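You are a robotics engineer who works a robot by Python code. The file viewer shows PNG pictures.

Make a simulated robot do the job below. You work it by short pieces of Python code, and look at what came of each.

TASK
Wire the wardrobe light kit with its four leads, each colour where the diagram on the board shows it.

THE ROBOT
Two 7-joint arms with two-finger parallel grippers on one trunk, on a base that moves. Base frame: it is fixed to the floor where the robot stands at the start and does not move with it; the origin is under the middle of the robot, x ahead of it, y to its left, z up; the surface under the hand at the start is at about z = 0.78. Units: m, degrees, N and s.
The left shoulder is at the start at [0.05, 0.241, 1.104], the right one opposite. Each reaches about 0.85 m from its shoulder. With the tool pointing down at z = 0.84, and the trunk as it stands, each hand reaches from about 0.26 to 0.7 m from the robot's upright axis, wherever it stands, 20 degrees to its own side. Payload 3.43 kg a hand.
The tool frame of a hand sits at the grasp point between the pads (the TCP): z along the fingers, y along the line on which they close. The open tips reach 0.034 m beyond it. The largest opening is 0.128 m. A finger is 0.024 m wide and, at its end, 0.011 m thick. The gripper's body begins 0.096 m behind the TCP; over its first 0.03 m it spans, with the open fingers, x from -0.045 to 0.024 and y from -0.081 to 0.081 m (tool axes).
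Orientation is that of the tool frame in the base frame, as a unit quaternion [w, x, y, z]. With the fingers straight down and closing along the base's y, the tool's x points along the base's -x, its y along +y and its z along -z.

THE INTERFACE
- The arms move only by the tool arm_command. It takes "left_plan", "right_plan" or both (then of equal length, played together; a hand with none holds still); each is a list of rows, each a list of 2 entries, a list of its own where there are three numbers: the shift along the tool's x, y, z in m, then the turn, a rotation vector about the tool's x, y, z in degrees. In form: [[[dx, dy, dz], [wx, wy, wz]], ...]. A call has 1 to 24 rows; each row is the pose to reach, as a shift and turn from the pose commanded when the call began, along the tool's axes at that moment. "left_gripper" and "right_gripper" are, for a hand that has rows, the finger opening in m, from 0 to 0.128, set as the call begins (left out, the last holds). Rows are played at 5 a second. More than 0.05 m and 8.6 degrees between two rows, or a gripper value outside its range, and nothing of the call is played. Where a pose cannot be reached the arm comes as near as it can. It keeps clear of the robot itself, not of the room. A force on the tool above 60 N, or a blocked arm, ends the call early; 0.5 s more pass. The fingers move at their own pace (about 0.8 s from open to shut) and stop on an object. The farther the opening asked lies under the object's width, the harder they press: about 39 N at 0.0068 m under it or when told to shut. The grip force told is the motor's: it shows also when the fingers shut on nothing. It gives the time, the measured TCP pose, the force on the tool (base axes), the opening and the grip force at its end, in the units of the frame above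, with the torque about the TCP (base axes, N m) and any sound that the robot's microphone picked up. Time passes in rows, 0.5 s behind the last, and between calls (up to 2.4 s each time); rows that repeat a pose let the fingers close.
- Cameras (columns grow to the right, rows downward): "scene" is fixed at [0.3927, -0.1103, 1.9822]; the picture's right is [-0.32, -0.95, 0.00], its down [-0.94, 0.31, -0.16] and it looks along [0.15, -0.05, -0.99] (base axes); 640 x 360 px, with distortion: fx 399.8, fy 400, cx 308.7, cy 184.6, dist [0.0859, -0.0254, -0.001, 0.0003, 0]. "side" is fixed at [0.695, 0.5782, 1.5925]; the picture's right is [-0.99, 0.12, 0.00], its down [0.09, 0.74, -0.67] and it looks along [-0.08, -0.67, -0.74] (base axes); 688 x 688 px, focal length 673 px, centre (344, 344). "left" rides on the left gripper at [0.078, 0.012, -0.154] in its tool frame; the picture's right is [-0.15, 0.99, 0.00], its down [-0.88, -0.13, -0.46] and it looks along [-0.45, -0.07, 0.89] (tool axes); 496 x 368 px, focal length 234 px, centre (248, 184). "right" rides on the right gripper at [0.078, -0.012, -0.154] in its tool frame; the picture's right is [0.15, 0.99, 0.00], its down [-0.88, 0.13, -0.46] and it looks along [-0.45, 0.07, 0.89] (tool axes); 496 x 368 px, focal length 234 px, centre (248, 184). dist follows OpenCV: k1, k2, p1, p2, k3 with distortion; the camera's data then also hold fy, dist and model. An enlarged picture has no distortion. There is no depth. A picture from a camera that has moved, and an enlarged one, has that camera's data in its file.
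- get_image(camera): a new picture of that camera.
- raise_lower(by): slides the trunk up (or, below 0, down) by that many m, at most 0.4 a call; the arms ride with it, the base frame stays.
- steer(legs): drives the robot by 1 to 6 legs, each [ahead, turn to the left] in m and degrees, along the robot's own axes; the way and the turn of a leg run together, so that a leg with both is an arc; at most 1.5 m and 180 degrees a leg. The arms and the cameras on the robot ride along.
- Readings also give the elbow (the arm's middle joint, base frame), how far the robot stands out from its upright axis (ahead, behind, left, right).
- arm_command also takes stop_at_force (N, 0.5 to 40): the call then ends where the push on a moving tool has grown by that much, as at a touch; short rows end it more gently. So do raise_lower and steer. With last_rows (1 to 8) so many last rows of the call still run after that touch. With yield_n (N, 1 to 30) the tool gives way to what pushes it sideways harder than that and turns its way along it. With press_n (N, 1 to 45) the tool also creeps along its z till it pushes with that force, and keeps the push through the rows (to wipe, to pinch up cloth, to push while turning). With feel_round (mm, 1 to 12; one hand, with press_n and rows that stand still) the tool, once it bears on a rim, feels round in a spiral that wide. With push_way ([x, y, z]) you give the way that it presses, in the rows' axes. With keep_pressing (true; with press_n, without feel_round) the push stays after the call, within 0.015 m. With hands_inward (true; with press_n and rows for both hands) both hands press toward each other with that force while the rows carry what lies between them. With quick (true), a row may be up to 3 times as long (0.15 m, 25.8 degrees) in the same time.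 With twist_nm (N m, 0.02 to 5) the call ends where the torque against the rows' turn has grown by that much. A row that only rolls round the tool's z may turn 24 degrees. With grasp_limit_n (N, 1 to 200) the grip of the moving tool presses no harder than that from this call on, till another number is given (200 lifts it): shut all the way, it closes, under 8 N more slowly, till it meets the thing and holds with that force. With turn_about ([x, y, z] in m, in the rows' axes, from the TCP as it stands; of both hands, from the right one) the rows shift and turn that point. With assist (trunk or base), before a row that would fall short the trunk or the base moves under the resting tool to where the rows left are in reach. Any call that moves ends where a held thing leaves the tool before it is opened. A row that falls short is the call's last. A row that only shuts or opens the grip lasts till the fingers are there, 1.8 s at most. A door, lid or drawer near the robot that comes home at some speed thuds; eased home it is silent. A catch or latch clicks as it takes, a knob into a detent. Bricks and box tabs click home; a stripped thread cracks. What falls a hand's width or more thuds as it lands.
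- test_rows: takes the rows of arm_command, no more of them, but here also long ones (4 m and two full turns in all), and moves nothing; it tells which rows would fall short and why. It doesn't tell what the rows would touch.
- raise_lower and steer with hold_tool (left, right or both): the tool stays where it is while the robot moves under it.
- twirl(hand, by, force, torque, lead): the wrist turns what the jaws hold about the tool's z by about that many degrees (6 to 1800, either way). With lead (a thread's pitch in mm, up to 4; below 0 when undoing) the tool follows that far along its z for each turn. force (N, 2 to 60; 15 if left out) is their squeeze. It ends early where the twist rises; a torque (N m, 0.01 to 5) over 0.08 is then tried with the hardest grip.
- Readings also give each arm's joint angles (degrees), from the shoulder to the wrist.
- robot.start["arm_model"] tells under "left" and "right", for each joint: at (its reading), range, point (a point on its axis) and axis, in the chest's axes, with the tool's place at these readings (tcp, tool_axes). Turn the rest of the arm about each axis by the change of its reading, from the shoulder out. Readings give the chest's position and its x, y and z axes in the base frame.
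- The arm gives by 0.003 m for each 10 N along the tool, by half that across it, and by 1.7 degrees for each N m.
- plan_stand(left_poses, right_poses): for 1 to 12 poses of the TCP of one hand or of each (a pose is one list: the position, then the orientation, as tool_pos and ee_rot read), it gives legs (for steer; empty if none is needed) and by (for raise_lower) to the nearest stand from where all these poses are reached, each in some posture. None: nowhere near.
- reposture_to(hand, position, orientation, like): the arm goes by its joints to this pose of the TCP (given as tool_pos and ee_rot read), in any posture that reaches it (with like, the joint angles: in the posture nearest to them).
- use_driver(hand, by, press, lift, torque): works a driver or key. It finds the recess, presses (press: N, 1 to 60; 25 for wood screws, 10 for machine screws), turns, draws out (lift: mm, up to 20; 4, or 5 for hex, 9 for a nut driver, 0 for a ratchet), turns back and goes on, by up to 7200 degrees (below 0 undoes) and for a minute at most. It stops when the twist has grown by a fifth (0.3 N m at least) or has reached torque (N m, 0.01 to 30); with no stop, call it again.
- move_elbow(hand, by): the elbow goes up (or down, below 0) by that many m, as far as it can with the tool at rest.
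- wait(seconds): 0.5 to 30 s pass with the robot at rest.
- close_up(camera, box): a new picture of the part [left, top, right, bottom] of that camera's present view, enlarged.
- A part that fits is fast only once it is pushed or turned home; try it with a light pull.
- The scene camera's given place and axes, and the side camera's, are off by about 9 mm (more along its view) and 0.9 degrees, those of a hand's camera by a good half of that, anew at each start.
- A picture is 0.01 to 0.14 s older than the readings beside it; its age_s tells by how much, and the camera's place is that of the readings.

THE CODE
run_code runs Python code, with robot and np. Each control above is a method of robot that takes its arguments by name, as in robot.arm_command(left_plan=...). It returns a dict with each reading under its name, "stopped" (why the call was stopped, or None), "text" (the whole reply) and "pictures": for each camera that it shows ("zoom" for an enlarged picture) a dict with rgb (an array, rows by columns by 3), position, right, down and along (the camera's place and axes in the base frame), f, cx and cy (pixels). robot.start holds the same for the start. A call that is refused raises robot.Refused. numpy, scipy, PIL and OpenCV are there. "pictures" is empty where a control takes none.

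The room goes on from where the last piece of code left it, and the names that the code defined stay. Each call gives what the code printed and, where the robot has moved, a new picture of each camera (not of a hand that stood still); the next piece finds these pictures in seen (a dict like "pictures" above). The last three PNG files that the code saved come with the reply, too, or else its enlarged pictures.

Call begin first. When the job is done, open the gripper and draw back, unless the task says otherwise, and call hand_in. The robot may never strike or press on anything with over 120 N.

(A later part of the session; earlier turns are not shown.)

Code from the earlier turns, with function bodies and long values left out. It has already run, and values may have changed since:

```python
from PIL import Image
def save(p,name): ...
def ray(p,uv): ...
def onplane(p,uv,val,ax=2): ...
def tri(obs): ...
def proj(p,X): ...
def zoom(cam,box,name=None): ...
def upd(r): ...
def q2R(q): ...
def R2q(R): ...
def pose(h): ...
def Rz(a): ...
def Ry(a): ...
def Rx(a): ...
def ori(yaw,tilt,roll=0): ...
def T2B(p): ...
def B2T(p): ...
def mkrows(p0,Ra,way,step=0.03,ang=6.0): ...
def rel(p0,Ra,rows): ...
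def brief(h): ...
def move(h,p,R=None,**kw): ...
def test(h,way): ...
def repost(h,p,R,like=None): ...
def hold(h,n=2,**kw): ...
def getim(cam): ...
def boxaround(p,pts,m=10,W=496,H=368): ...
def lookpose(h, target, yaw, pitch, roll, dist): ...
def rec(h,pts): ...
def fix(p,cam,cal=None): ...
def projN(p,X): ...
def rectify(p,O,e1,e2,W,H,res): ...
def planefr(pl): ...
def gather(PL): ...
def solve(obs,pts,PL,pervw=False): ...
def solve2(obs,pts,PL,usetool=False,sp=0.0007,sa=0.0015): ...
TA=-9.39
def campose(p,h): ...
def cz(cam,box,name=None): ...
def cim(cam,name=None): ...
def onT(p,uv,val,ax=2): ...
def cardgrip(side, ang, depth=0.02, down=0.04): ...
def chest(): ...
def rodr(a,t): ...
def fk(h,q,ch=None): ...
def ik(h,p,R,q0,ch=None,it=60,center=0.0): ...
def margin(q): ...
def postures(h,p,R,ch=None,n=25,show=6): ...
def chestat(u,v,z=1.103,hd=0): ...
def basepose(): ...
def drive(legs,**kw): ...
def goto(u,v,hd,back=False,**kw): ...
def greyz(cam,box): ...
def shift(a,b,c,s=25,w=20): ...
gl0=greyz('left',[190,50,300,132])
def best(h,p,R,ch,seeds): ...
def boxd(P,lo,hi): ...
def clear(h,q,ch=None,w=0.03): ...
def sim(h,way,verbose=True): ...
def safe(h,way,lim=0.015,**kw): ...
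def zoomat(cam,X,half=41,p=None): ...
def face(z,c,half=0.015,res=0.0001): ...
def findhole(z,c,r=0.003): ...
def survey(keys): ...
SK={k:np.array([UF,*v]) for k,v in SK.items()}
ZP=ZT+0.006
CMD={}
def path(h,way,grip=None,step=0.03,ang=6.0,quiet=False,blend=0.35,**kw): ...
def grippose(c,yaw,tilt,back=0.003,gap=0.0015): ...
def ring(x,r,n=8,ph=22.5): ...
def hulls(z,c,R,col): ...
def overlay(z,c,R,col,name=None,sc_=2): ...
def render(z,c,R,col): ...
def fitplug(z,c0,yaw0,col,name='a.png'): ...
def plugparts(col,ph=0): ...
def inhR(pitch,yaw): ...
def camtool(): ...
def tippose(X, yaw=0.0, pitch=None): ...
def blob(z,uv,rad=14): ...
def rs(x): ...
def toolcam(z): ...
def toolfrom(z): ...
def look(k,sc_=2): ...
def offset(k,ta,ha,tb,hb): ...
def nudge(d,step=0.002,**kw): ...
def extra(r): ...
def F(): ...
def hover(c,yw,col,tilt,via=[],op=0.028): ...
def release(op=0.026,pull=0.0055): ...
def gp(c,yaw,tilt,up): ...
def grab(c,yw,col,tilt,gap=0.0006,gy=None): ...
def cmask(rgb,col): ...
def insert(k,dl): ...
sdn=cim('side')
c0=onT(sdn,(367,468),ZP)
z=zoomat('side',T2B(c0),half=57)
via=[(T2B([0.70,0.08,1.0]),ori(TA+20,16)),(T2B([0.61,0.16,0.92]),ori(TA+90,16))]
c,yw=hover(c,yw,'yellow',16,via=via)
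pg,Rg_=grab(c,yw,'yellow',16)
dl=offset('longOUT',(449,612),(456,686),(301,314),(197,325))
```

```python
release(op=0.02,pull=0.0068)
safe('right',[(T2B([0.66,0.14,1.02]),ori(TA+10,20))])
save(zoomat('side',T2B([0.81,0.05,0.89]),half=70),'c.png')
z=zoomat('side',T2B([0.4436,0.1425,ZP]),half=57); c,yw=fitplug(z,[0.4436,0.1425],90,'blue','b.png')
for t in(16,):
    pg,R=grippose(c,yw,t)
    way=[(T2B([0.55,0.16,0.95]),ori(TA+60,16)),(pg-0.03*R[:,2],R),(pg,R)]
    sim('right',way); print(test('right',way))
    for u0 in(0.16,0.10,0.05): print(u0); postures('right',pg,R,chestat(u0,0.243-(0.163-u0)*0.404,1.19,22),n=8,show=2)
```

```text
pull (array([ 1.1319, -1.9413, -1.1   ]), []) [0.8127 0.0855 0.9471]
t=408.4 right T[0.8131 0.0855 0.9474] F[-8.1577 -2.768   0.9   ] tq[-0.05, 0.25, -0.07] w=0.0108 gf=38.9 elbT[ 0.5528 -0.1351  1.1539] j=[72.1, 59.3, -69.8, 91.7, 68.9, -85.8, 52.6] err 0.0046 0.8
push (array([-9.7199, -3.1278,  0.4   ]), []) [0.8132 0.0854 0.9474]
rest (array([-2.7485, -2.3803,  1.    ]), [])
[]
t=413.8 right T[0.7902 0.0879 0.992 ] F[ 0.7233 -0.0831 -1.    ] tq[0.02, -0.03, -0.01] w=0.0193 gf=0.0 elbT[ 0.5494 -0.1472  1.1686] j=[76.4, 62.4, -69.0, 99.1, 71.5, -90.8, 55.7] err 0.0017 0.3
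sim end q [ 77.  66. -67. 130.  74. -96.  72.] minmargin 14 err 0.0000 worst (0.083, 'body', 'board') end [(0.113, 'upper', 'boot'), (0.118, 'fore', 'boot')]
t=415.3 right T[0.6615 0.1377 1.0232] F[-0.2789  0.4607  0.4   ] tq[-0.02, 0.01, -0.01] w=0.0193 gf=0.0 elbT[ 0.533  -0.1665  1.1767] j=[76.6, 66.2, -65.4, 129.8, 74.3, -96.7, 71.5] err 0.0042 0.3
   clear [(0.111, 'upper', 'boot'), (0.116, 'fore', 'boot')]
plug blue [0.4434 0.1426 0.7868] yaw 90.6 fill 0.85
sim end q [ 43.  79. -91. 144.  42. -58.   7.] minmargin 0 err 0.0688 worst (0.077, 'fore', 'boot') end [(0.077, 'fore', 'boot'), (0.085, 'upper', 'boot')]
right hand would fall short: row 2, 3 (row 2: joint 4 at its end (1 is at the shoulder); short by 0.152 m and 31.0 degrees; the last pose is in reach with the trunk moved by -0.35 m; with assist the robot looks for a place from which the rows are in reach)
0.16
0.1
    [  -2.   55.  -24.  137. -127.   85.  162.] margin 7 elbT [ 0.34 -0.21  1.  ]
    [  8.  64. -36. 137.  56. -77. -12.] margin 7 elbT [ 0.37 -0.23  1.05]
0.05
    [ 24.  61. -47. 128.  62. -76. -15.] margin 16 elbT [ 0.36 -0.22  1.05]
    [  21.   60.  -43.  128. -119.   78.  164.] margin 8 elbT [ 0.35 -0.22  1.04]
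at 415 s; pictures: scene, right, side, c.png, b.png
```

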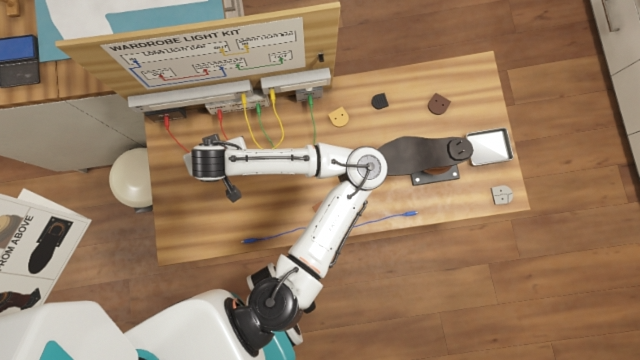

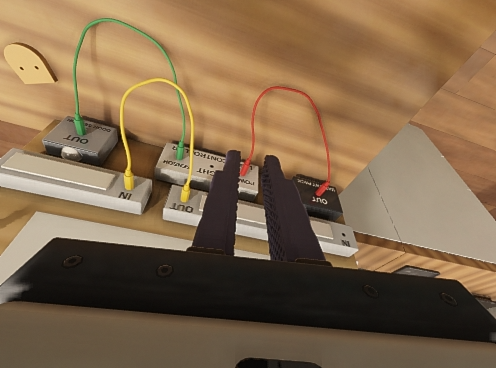

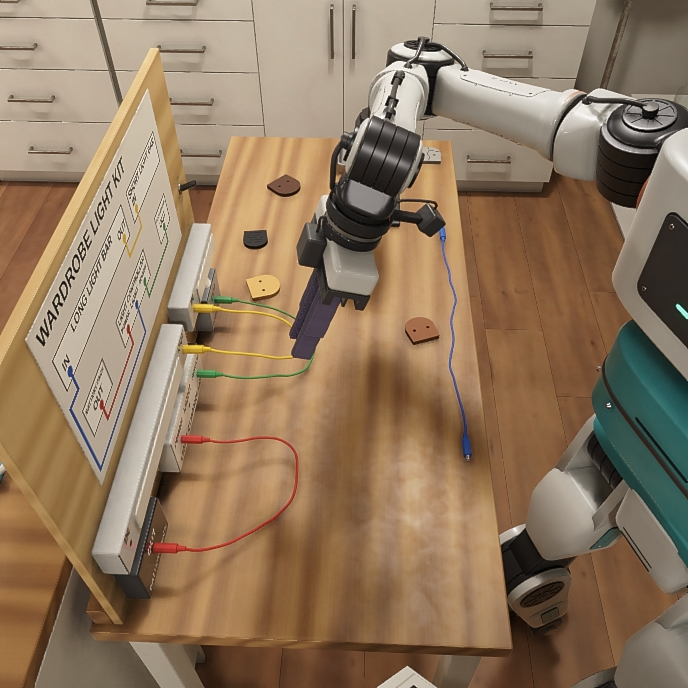

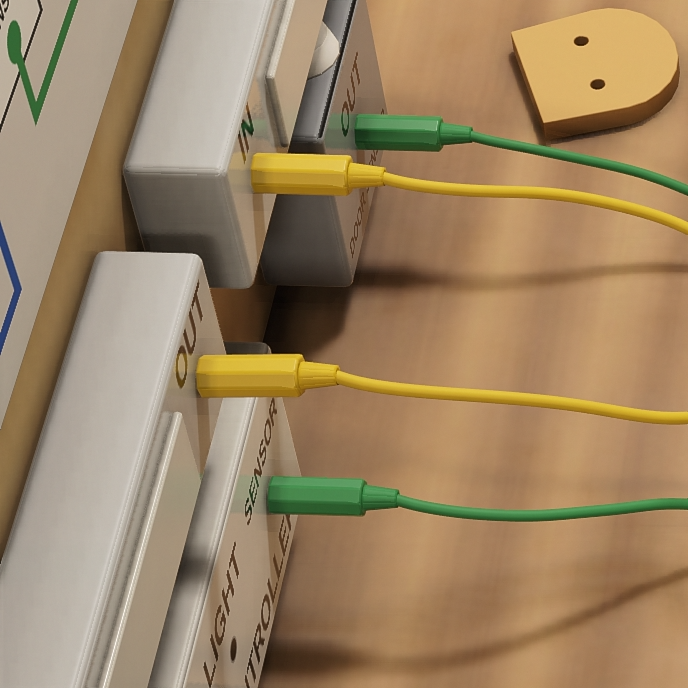

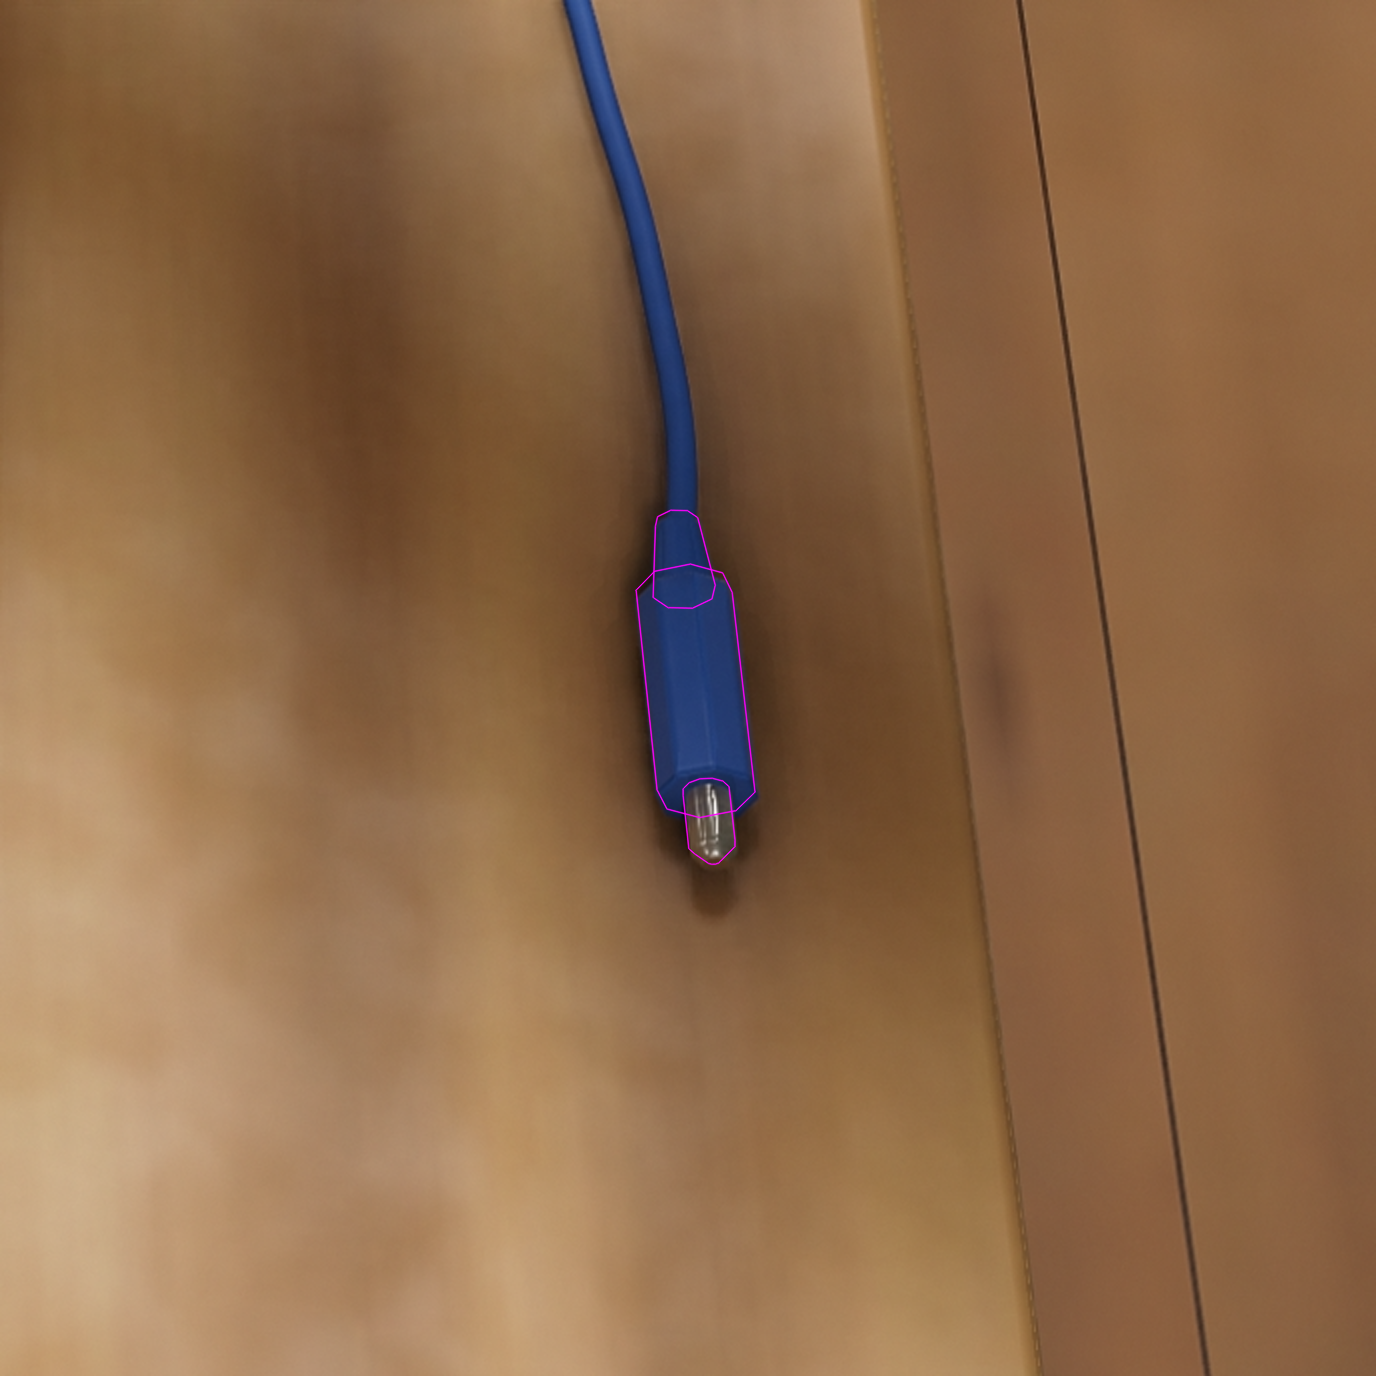

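```python
drive([[-0.17,0]]); CMD.clear(); print(brief('right'))
pg,R=grippose(c,yw,16)
via=[(T2B([0.48,0.11,0.95]),ori(TA+60,16))]
sim('right',via+[(pg-0.03*R[:,2],R),(pg,R)])
c,yw=hover(c,yw,'blue',16,via=via)
gl2=greyz('left',[190,50,300,132]); Image.fromarray(np.hstack([gl0,gl2])).save('b.png')
```

```text
steer None base T [ 0.011  0.18  21.79 ] [0.446, 0.28, 0.717, 0.583]
t=417.0 right T[0.5036 0.0747 1.0215] F[ 0.181   0.1313 -0.2   ] tq[0.03, 0.01, -0.01] w=0.0193 gf=0.1 elbT[ 0.3779 -0.2289  1.176 ] j=[76.6, 66.3, -65.4, 129.7, 74.5, -96.7, 71.4]
sim end q [ 56.  62. -81. 118.  69. -63. -13.] minmargin 14 err 0.0000 worst (0.109, 'fore', 'boot') end [(0.109, 'fore', 'boot'), (0.119, 'body', 'table')]
sim end q [ 58.  65. -79. 121.  73. -66. -13.] minmargin 14 err 0.0000 worst (0.118, 'fore', 'boot') end [(0.118, 'fore', 'boot'), (0.131, 'upper', 'boot')]
t=420.4 right T[0.4458 0.1206 0.8465] F[ 0.5764  0.8048 -0.3   ] tq[0.01, 0.02, 0.01] w=0.0284 gf=0.1 elbT[ 0.367  -0.2281  1.1252] j=[58.1, 64.8, -78.8, 120.6, 73.3, -65.9, -14.0] err 0.0018 0.2
   clear [(0.118, 'fore', 'boot'), (0.132, 'upper', 'boot')]
plug blue [0.443  0.1427 0.7868] yaw 90.6 fill 0.82
at 421 s; pictures: scene, right, left, side, a.png, b.png
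```

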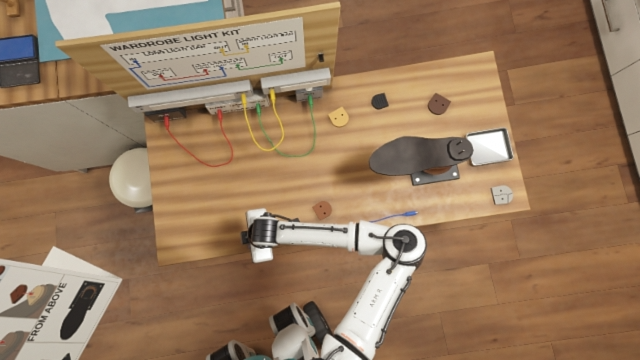

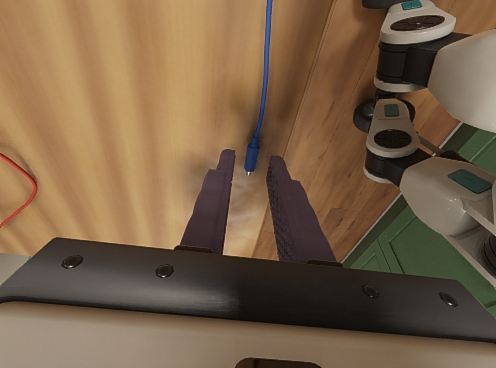

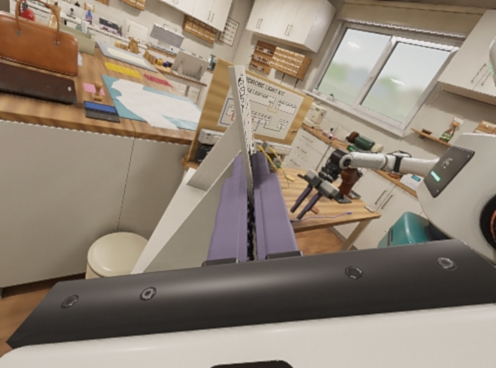

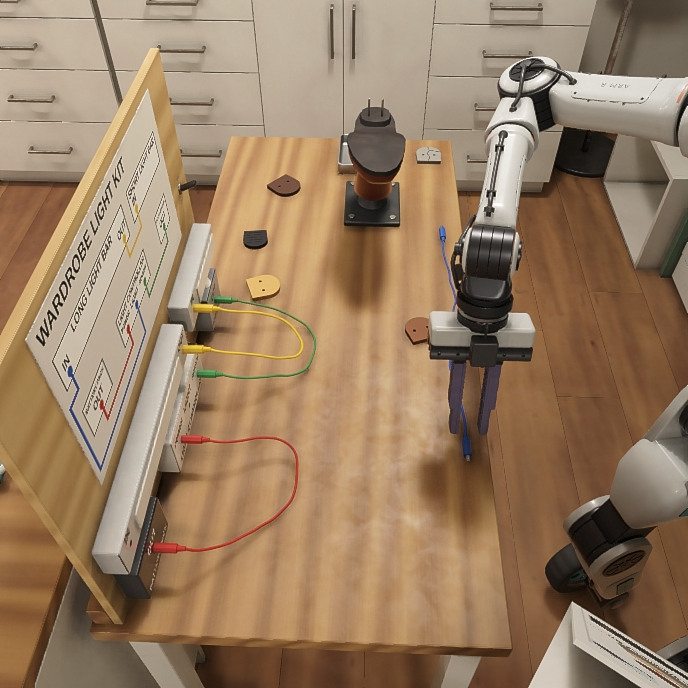

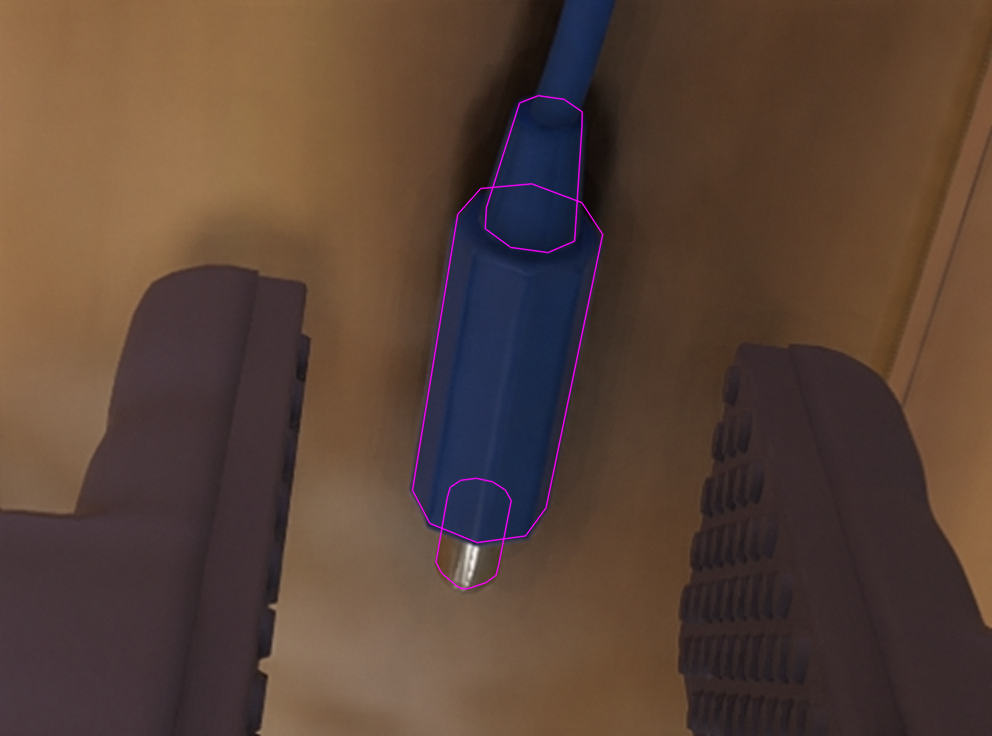

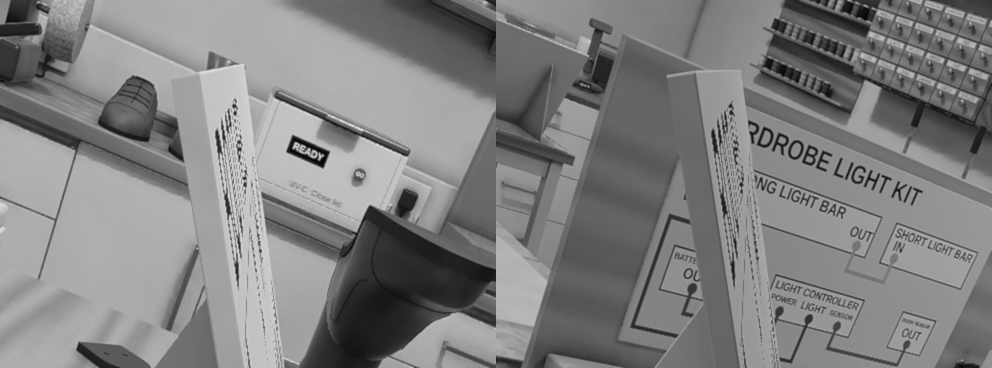

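```python
pg,Rg_=grab(c,yw,'blue',16)
safe('right',[(pg+T2B([0,0.01,0.03]),Rg_),(T2B([0.448,0.27,0.92]),ori(TA+80,16)),(T2B([0.46,0.29,1.07]),ori(TA+60,18))],step=0.012,ang=4)
```

```text
sim end q [ 56.  62. -81. 118.  69. -63. -13.] minmargin 25 err 0.0000 worst (0.11, 'fore', 'boot') end [(0.11, 'fore', 'boot'), (0.118, 'body', 'table')]
t=423.2 right T[0.4438 0.1303 0.817 ] F[-0.6914 -0.7225  0.1   ] tq[0.05, 0.04, -0.01] w=0.0284 gf=0.1 elbT[ 0.3683 -0.2199  1.1089] j=[55.3, 61.7, -80.3, 117.8, 69.4, -63.4, -12.9] err 0.0006 0.2
plug blue [0.4435 0.1425 0.7868] yaw 90.8 fill 0.76
in hand before closing [-0.0035  0.0012  0.0334]
t=425.3 right T[0.4439 0.1305 0.8171] F[0.0987 0.0163 0.4   ] tq[-0.01, 0.0, 0.0] w=0.0101 gf=38.7 elbT[ 0.3683 -0.2199  1.1089] j=[55.3, 61.7, -80.3, 117.8, 69.4, -63.4, -12.9]
sim end q [ 85.  30. -66. 109.  81. -97.  37.] minmargin 18 err 0.0000 worst (0.094, 'upper', 'boot') end [(0.178, 'upper', 'boot'), (0.183, 'fore', 'boot')]
t=432.0 right T[0.4587 0.2898 1.0697] F[-1.1832  0.4125 -0.1   ] tq[-0.02, 0.0, 0.01] w=0.0101 gf=38.8 elbT[ 0.4541 -0.0486  1.1856] j=[85.7, 30.0, -66.8, 108.8, 81.8, -97.3, 37.4] err 0.0014 0.3
   clear [(0.178, 'upper', 'boot'), (0.183, 'fore', 'boot')]
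at 432 s; pictures: scene, right, side, c.png
```

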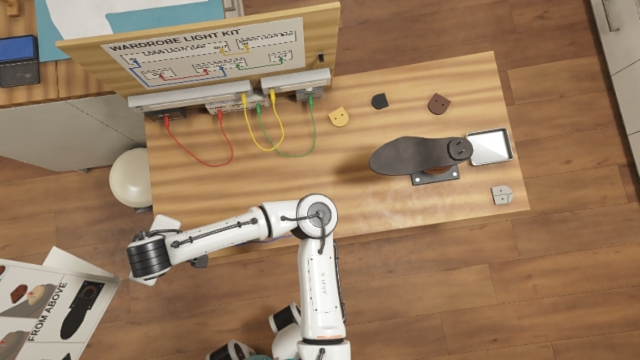

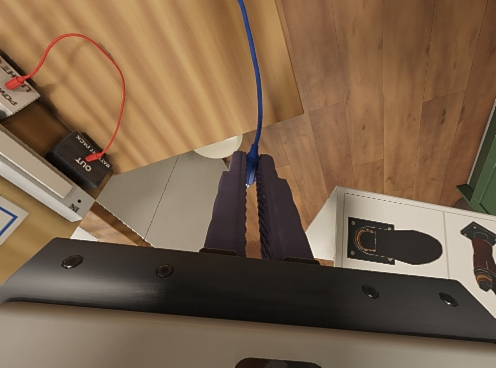

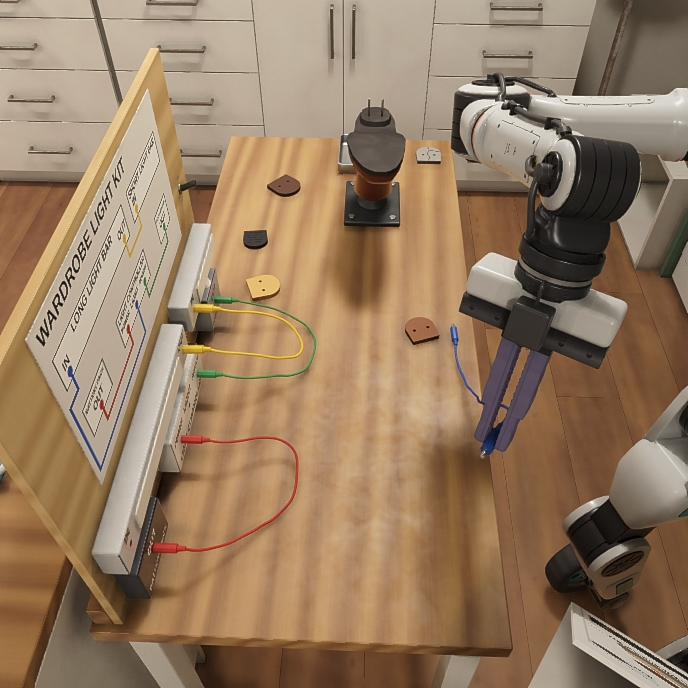

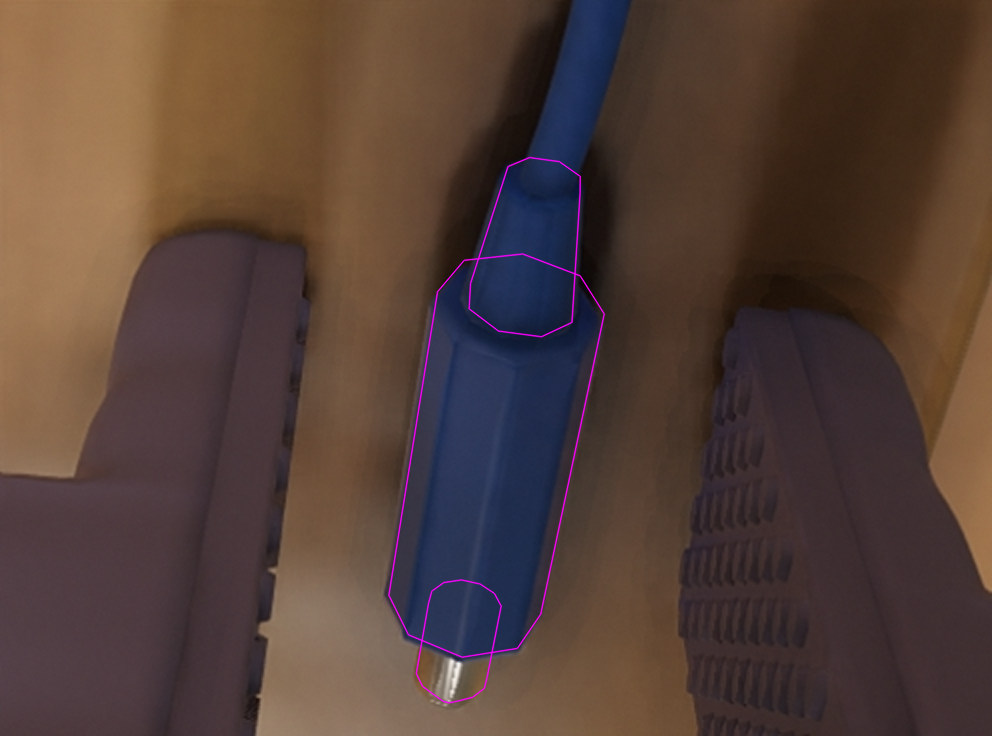

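```python
safe('right',[(T2B([0.52,0.33,1.10]),ori(TA+35,20))],step=0.012,ang=4)
save(cz('side',[380,280,520,420]),'a.png')
drive([[0.165,0]]); CMD.clear(); print(brief('right'))
```

```text
sim end q [  92.   20.  -69.   91.   75. -100.   54.] minmargin 15 err 0.0000 worst (0.191, 'upper', 'boot') end [(0.235, 'upper', 'boot'), (0.24, 'fore', 'boot')]
t=434.1 right T[0.5195 0.3299 1.1012] F[-0.181  -0.1313  0.3   ] tq[0.02, -0.05, -0.03] w=0.0101 gf=38.7 elbT[0.4565 0.0052 1.2128] j=[91.3, 19.7, -68.8, 91.8, 74.2, -100.7, 54.8] err 0.0013 0.4
   clear [(0.234, 'upper', 'boot'), (0.239, 'fore', 'boot')]
steer None base T [ 0.163  0.24  21.79 ] [0.555, 0.28, 0.717, 0.395]
t=436.2 right T[0.6741 0.3922 1.1006] F[-0.1313  0.181  -0.2   ] tq[-0.02, 0.02, 0.01] w=0.0101 gf=38.7 elbT[0.609  0.0652 1.2091] j=[91.3, 19.7, -68.7, 91.8, 74.3, -100.7, 54.6]
at 436 s; pictures: scene, right, left, side, a.png
```

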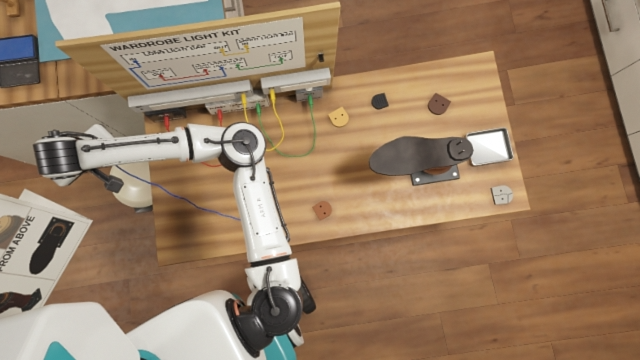

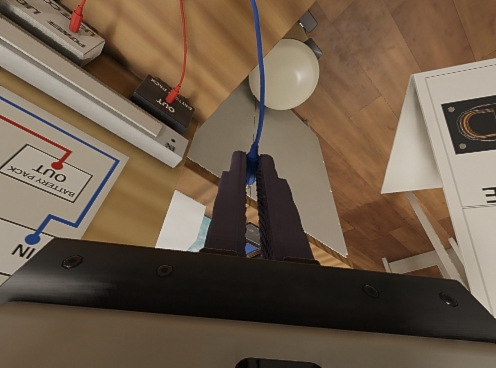

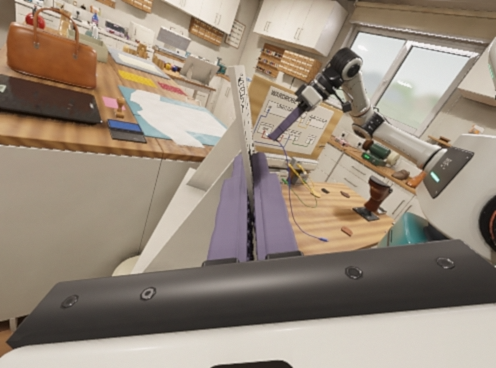

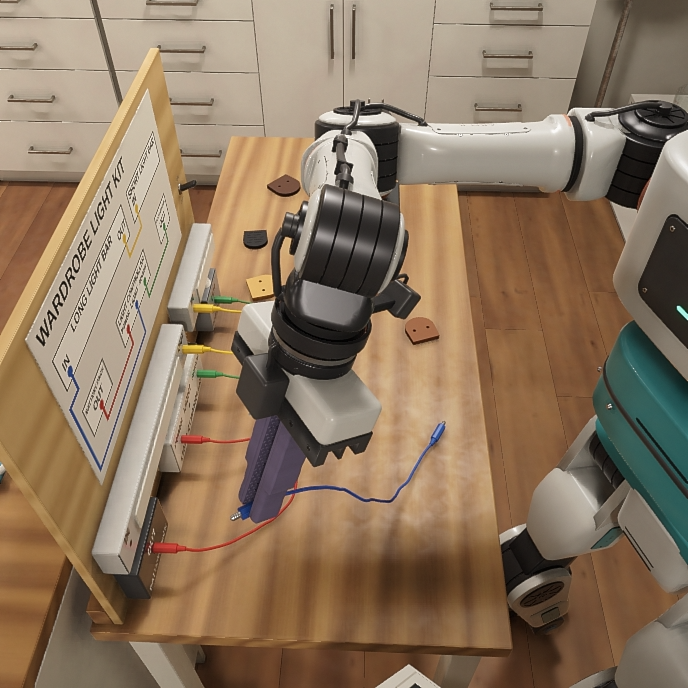

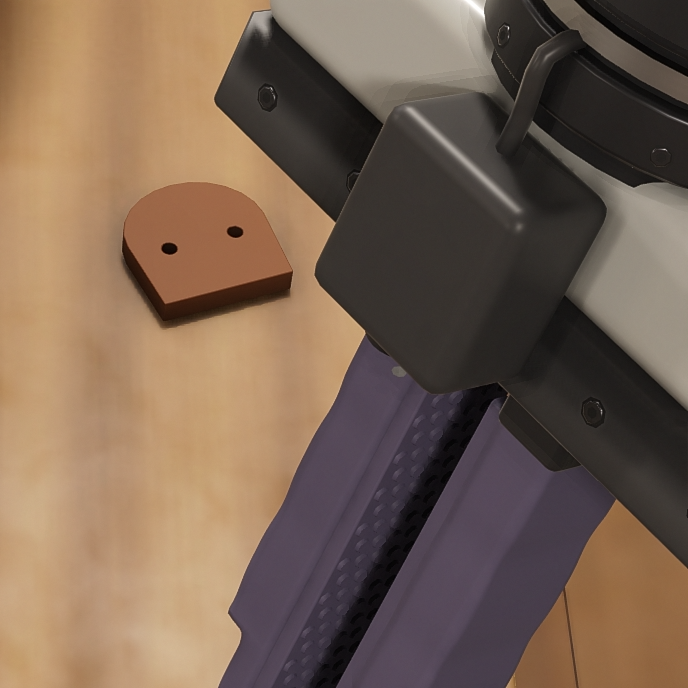

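```python
safe('right',[(T2B([0.765,0.365,1.11]),ori(TA+10,20)),tippose(SK['longIN']+[-0.035,0,0.05]),tippose(SK['longIN']-[0.025,0,0])],step=0.012,ang=4)
move('right',*tippose(SK['longIN']+[-0.008,0.0,0.0]),step=0.005); hold('right',2)
look('longIN')
```

```text
sim end q [ 80.  16. -77.  68.  62. -91.  71.] minmargin 13 err 0.0000 worst (0.071, 'body', 'board') end [(0.071, 'body', 'board'), (0.088, 'wrist', 'board')]
t=441.6 right T[0.779  0.3658 0.9478] F[-0.4599  0.3294  0.1   ] tq[-0.02, 0.02, 0.01] w=0.0101 gf=39.1 elbT[0.6044 0.0896 1.1481] j=[79.2, 15.9, -75.6, 68.0, 61.0, -91.0, 70.8] err 0.0008 0.4
   clear [(0.069, 'body', 'board'), (0.086, 'wrist', 'board')]
t=442.9 right T[0.795  0.3646 0.9477] F[ 0.1973  0.0326 -0.1   ] tq[0.01, 0.02, -0.01] w=0.0101 gf=39.6 elbT[0.6018 0.0917 1.1491] j=[79.8, 14.4, -75.5, 63.0, 60.8, -90.0, 67.6] err 0.0008 0.2
model tip - socket (mm) [-10.5  -0.9   0.8] axis [1.     0.001  0.0008]
tip px a [447. 598.] b [262. 319.]
at 443 s; pictures: scene, right, side, a.png, b.png
```

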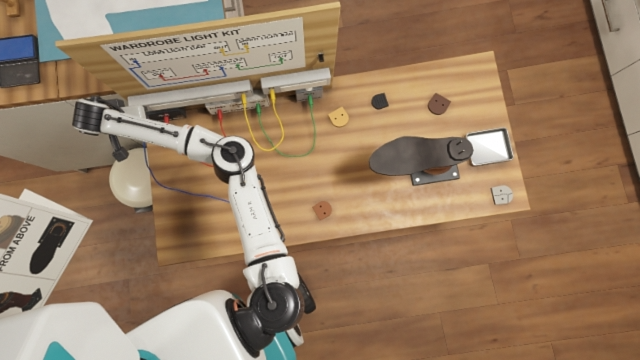

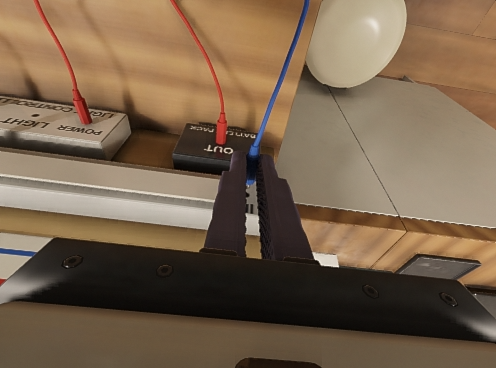

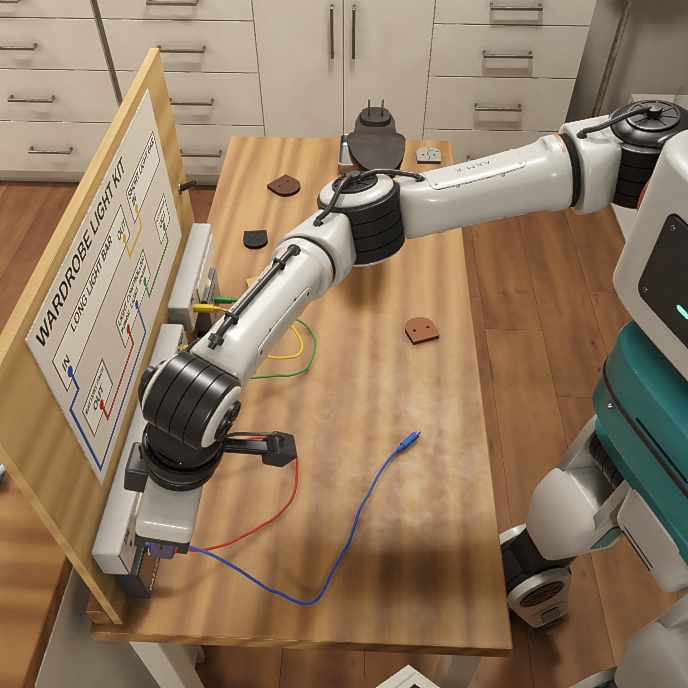

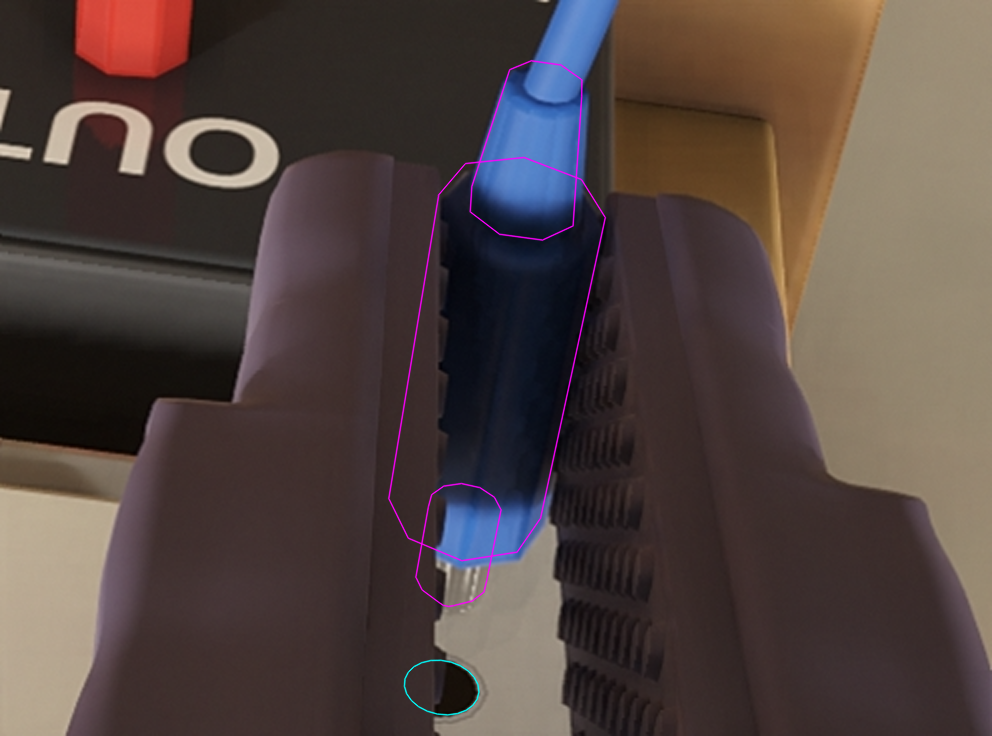

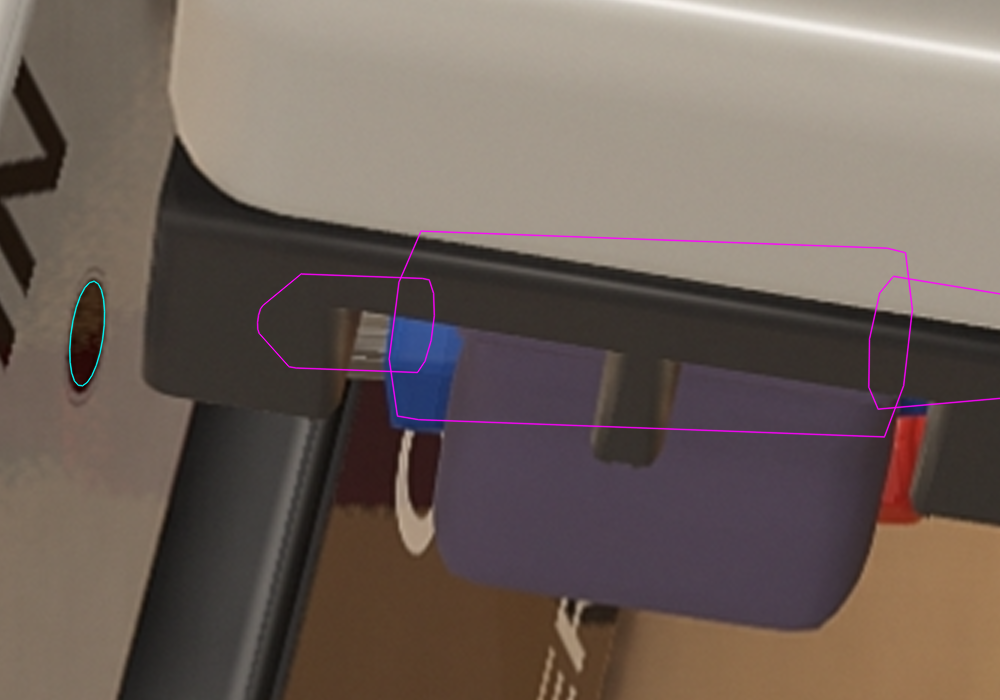

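```python
dl=offset('longIN',(452,606),(441,686),(257,327),(87,335))
print(insert('longIN',dl)); look('longIN')
```

```text
tip - hole (mm) [-10.38  -0.43   1.08] res px [ 0.6 -0.5 -0.3 -0.5]
entry None [-5.0153 -0.9307  0.2   ] [] advance 0.006983942436703416
!! heard: snap
t=452.9 right T[0.8151 0.365  0.9468] F[-9.027  -1.1887  0.    ] tq[0.04, 0.29, -0.02] w=0.0101 gf=38.8 elbT[0.5975 0.1071 1.155 ] j=[80.6, 11.6, -74.9, 54.2, 61.2, -88.2, 62.1] err 0.0049 0.8
home None ['heard: snap'] [-9.6011 -0.1687  1.    ] [] advance 0.012672059860228235
True
model tip - socket (mm) [ 9.2  0.3 -0.7] axis [ 0.9999  0.0035 -0.0136]
tip px a [447. 598.] b [262. 319.]
at 454 s; pictures: scene, right, side, a.png, b.png
```

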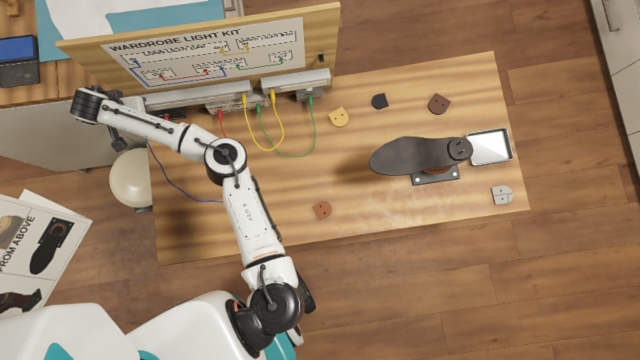

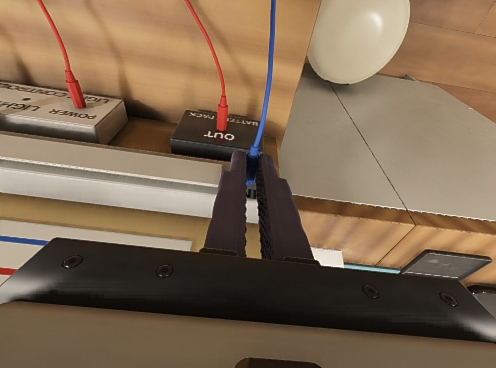

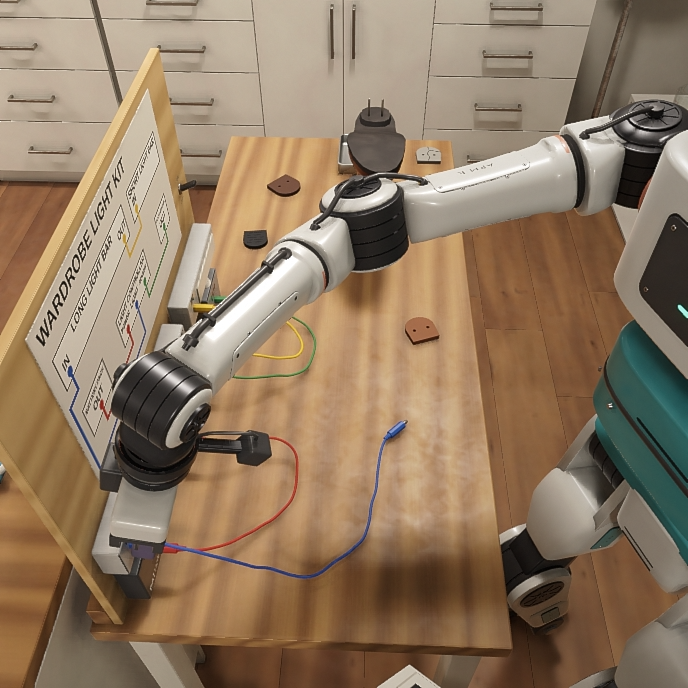

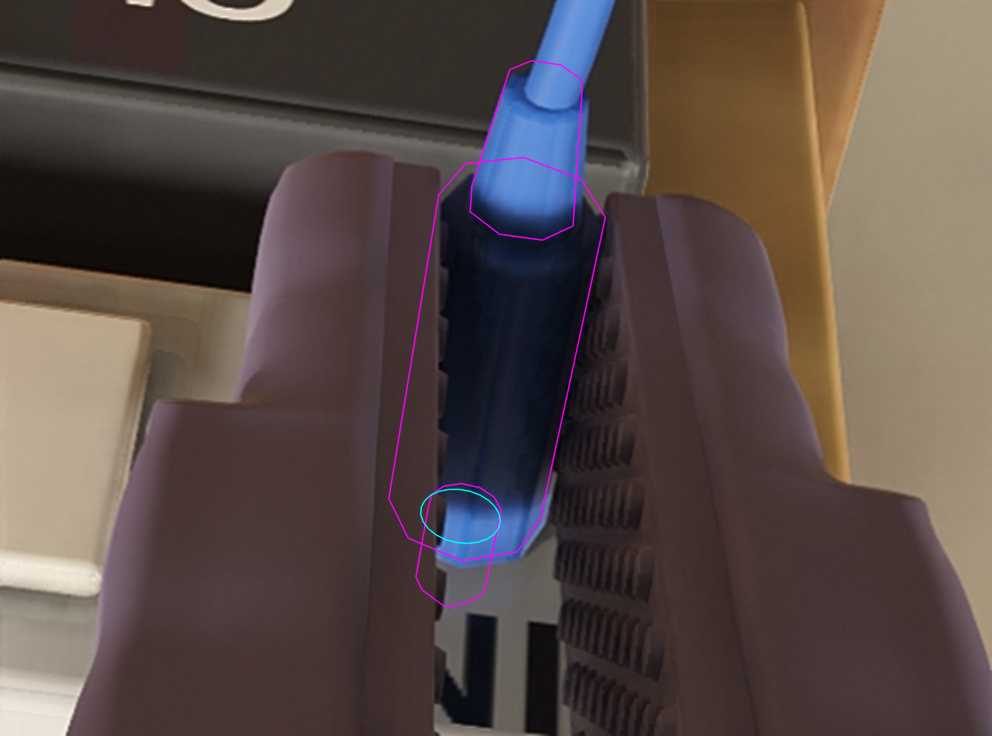

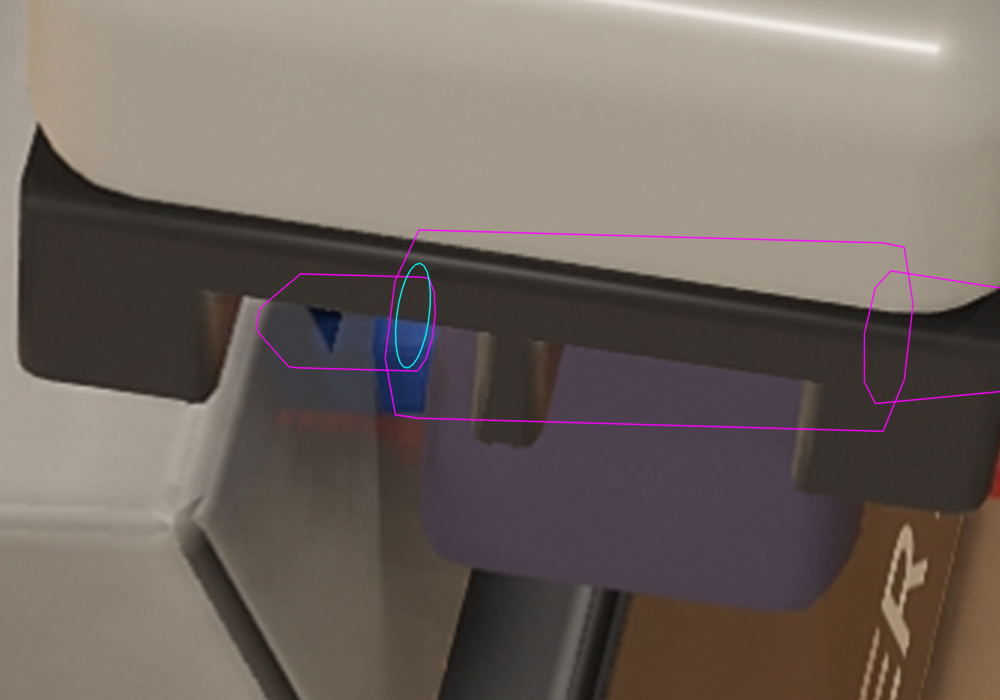

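```python
release(op=0.02,pull=0.0068)
sdn=cim('side'); c0=onT(sdn,(396,430),ZP); z=zoomat('side',T2B(c0),half=57); c,yw=fitplug(z,c0,-133,'blue','b.png')
pg1,Rg1=grippose(c,yw+180,0,back=0,gap=0.001)
way=[(T2B([0.70,0.28,1.02]),ori(TA+10,12)),(T2B([0.57,0.14,0.92]),ori(TA+45,0)),(pg1-0.03*Rg1[:,2],Rg1)]
sim('right',way+[(pg1,Rg1),gp((0.58,0.12),100,0,0.01),gp((0.61,0.125),165,0,0.001)])
safe('right',way,grip=0.03); hold('right',2)
z=zoomat('right',T2B(c)); c,yw=fitplug(z,c,yw,'blue','a.png')
```

```text
pull (array([ 5.1823,  2.9855, -2.7   ]), []) [0.8137 0.3652 0.9457]
t=458.0 right T[0.8141 0.3662 0.9469] F[-7.7437 -0.3683 -1.9   ] tq[0.03, 0.26, 0.03] w=0.0101 gf=38.4 elbT[0.6001 0.109  1.1565] j=[81.0, 11.9, -76.1, 54.6, 62.1, -87.6, 62.5] err 0.0050 0.6
push (array([-7.0701, -0.7638, -0.5   ]), []) [0.8142 0.3662 0.947 ]
rest (array([-2.2032, -0.1616, -2.5   ]), [])
[]
t=463.3 right T[0.7913 0.3643 0.9901] F[ 0.3123 -0.0497  0.4   ] tq[0.0, 0.03, 0.02] w=0.0201 gf=0.0 elbT[0.6026 0.0929 1.1732] j=[83.4, 14.6, -74.2, 64.3, 62.6, -94.1, 67.7] err 0.0015 0.4
plug blue [0.5437 0.1162 0.7868] yaw -133.4 fill 0.72
sim end q [ 64.  62. -88. 117.  69. -77. -86.] minmargin 11 err 0.0001 worst (0.046, 'upper', 'boot') end [(0.066, 'upper', 'boot'), (0.071, 'fore', 'boot')]
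sim end q [ 55.  68. -78. 133.  66. -84.  40.] minmargin 11 err 0.0000 worst (0.055, 'upper', 'boot') end [(0.055, 'upper', 'boot'), (0.06, 'fore', 'boot')]
t=466.9 right T[0.543  0.1158 0.8455] F[ 0.954   0.3605 -0.6   ] tq[-0.02, -0.01, -0.03] w=0.0298 gf=0.0 elbT[ 0.5098 -0.1765  1.123 ] j=[54.1, 67.3, -77.8, 132.5, 65.7, -83.6, 40.4] err 0.0015 0.2
   clear [(0.056, 'upper', 'boot'), (0.061, 'fore', 'boot')]
plug blue [0.5445 0.1172 0.7868] yaw -133.6 fill 0.88
at 467 s; pictures: scene, right, side, b.png, a.png
```

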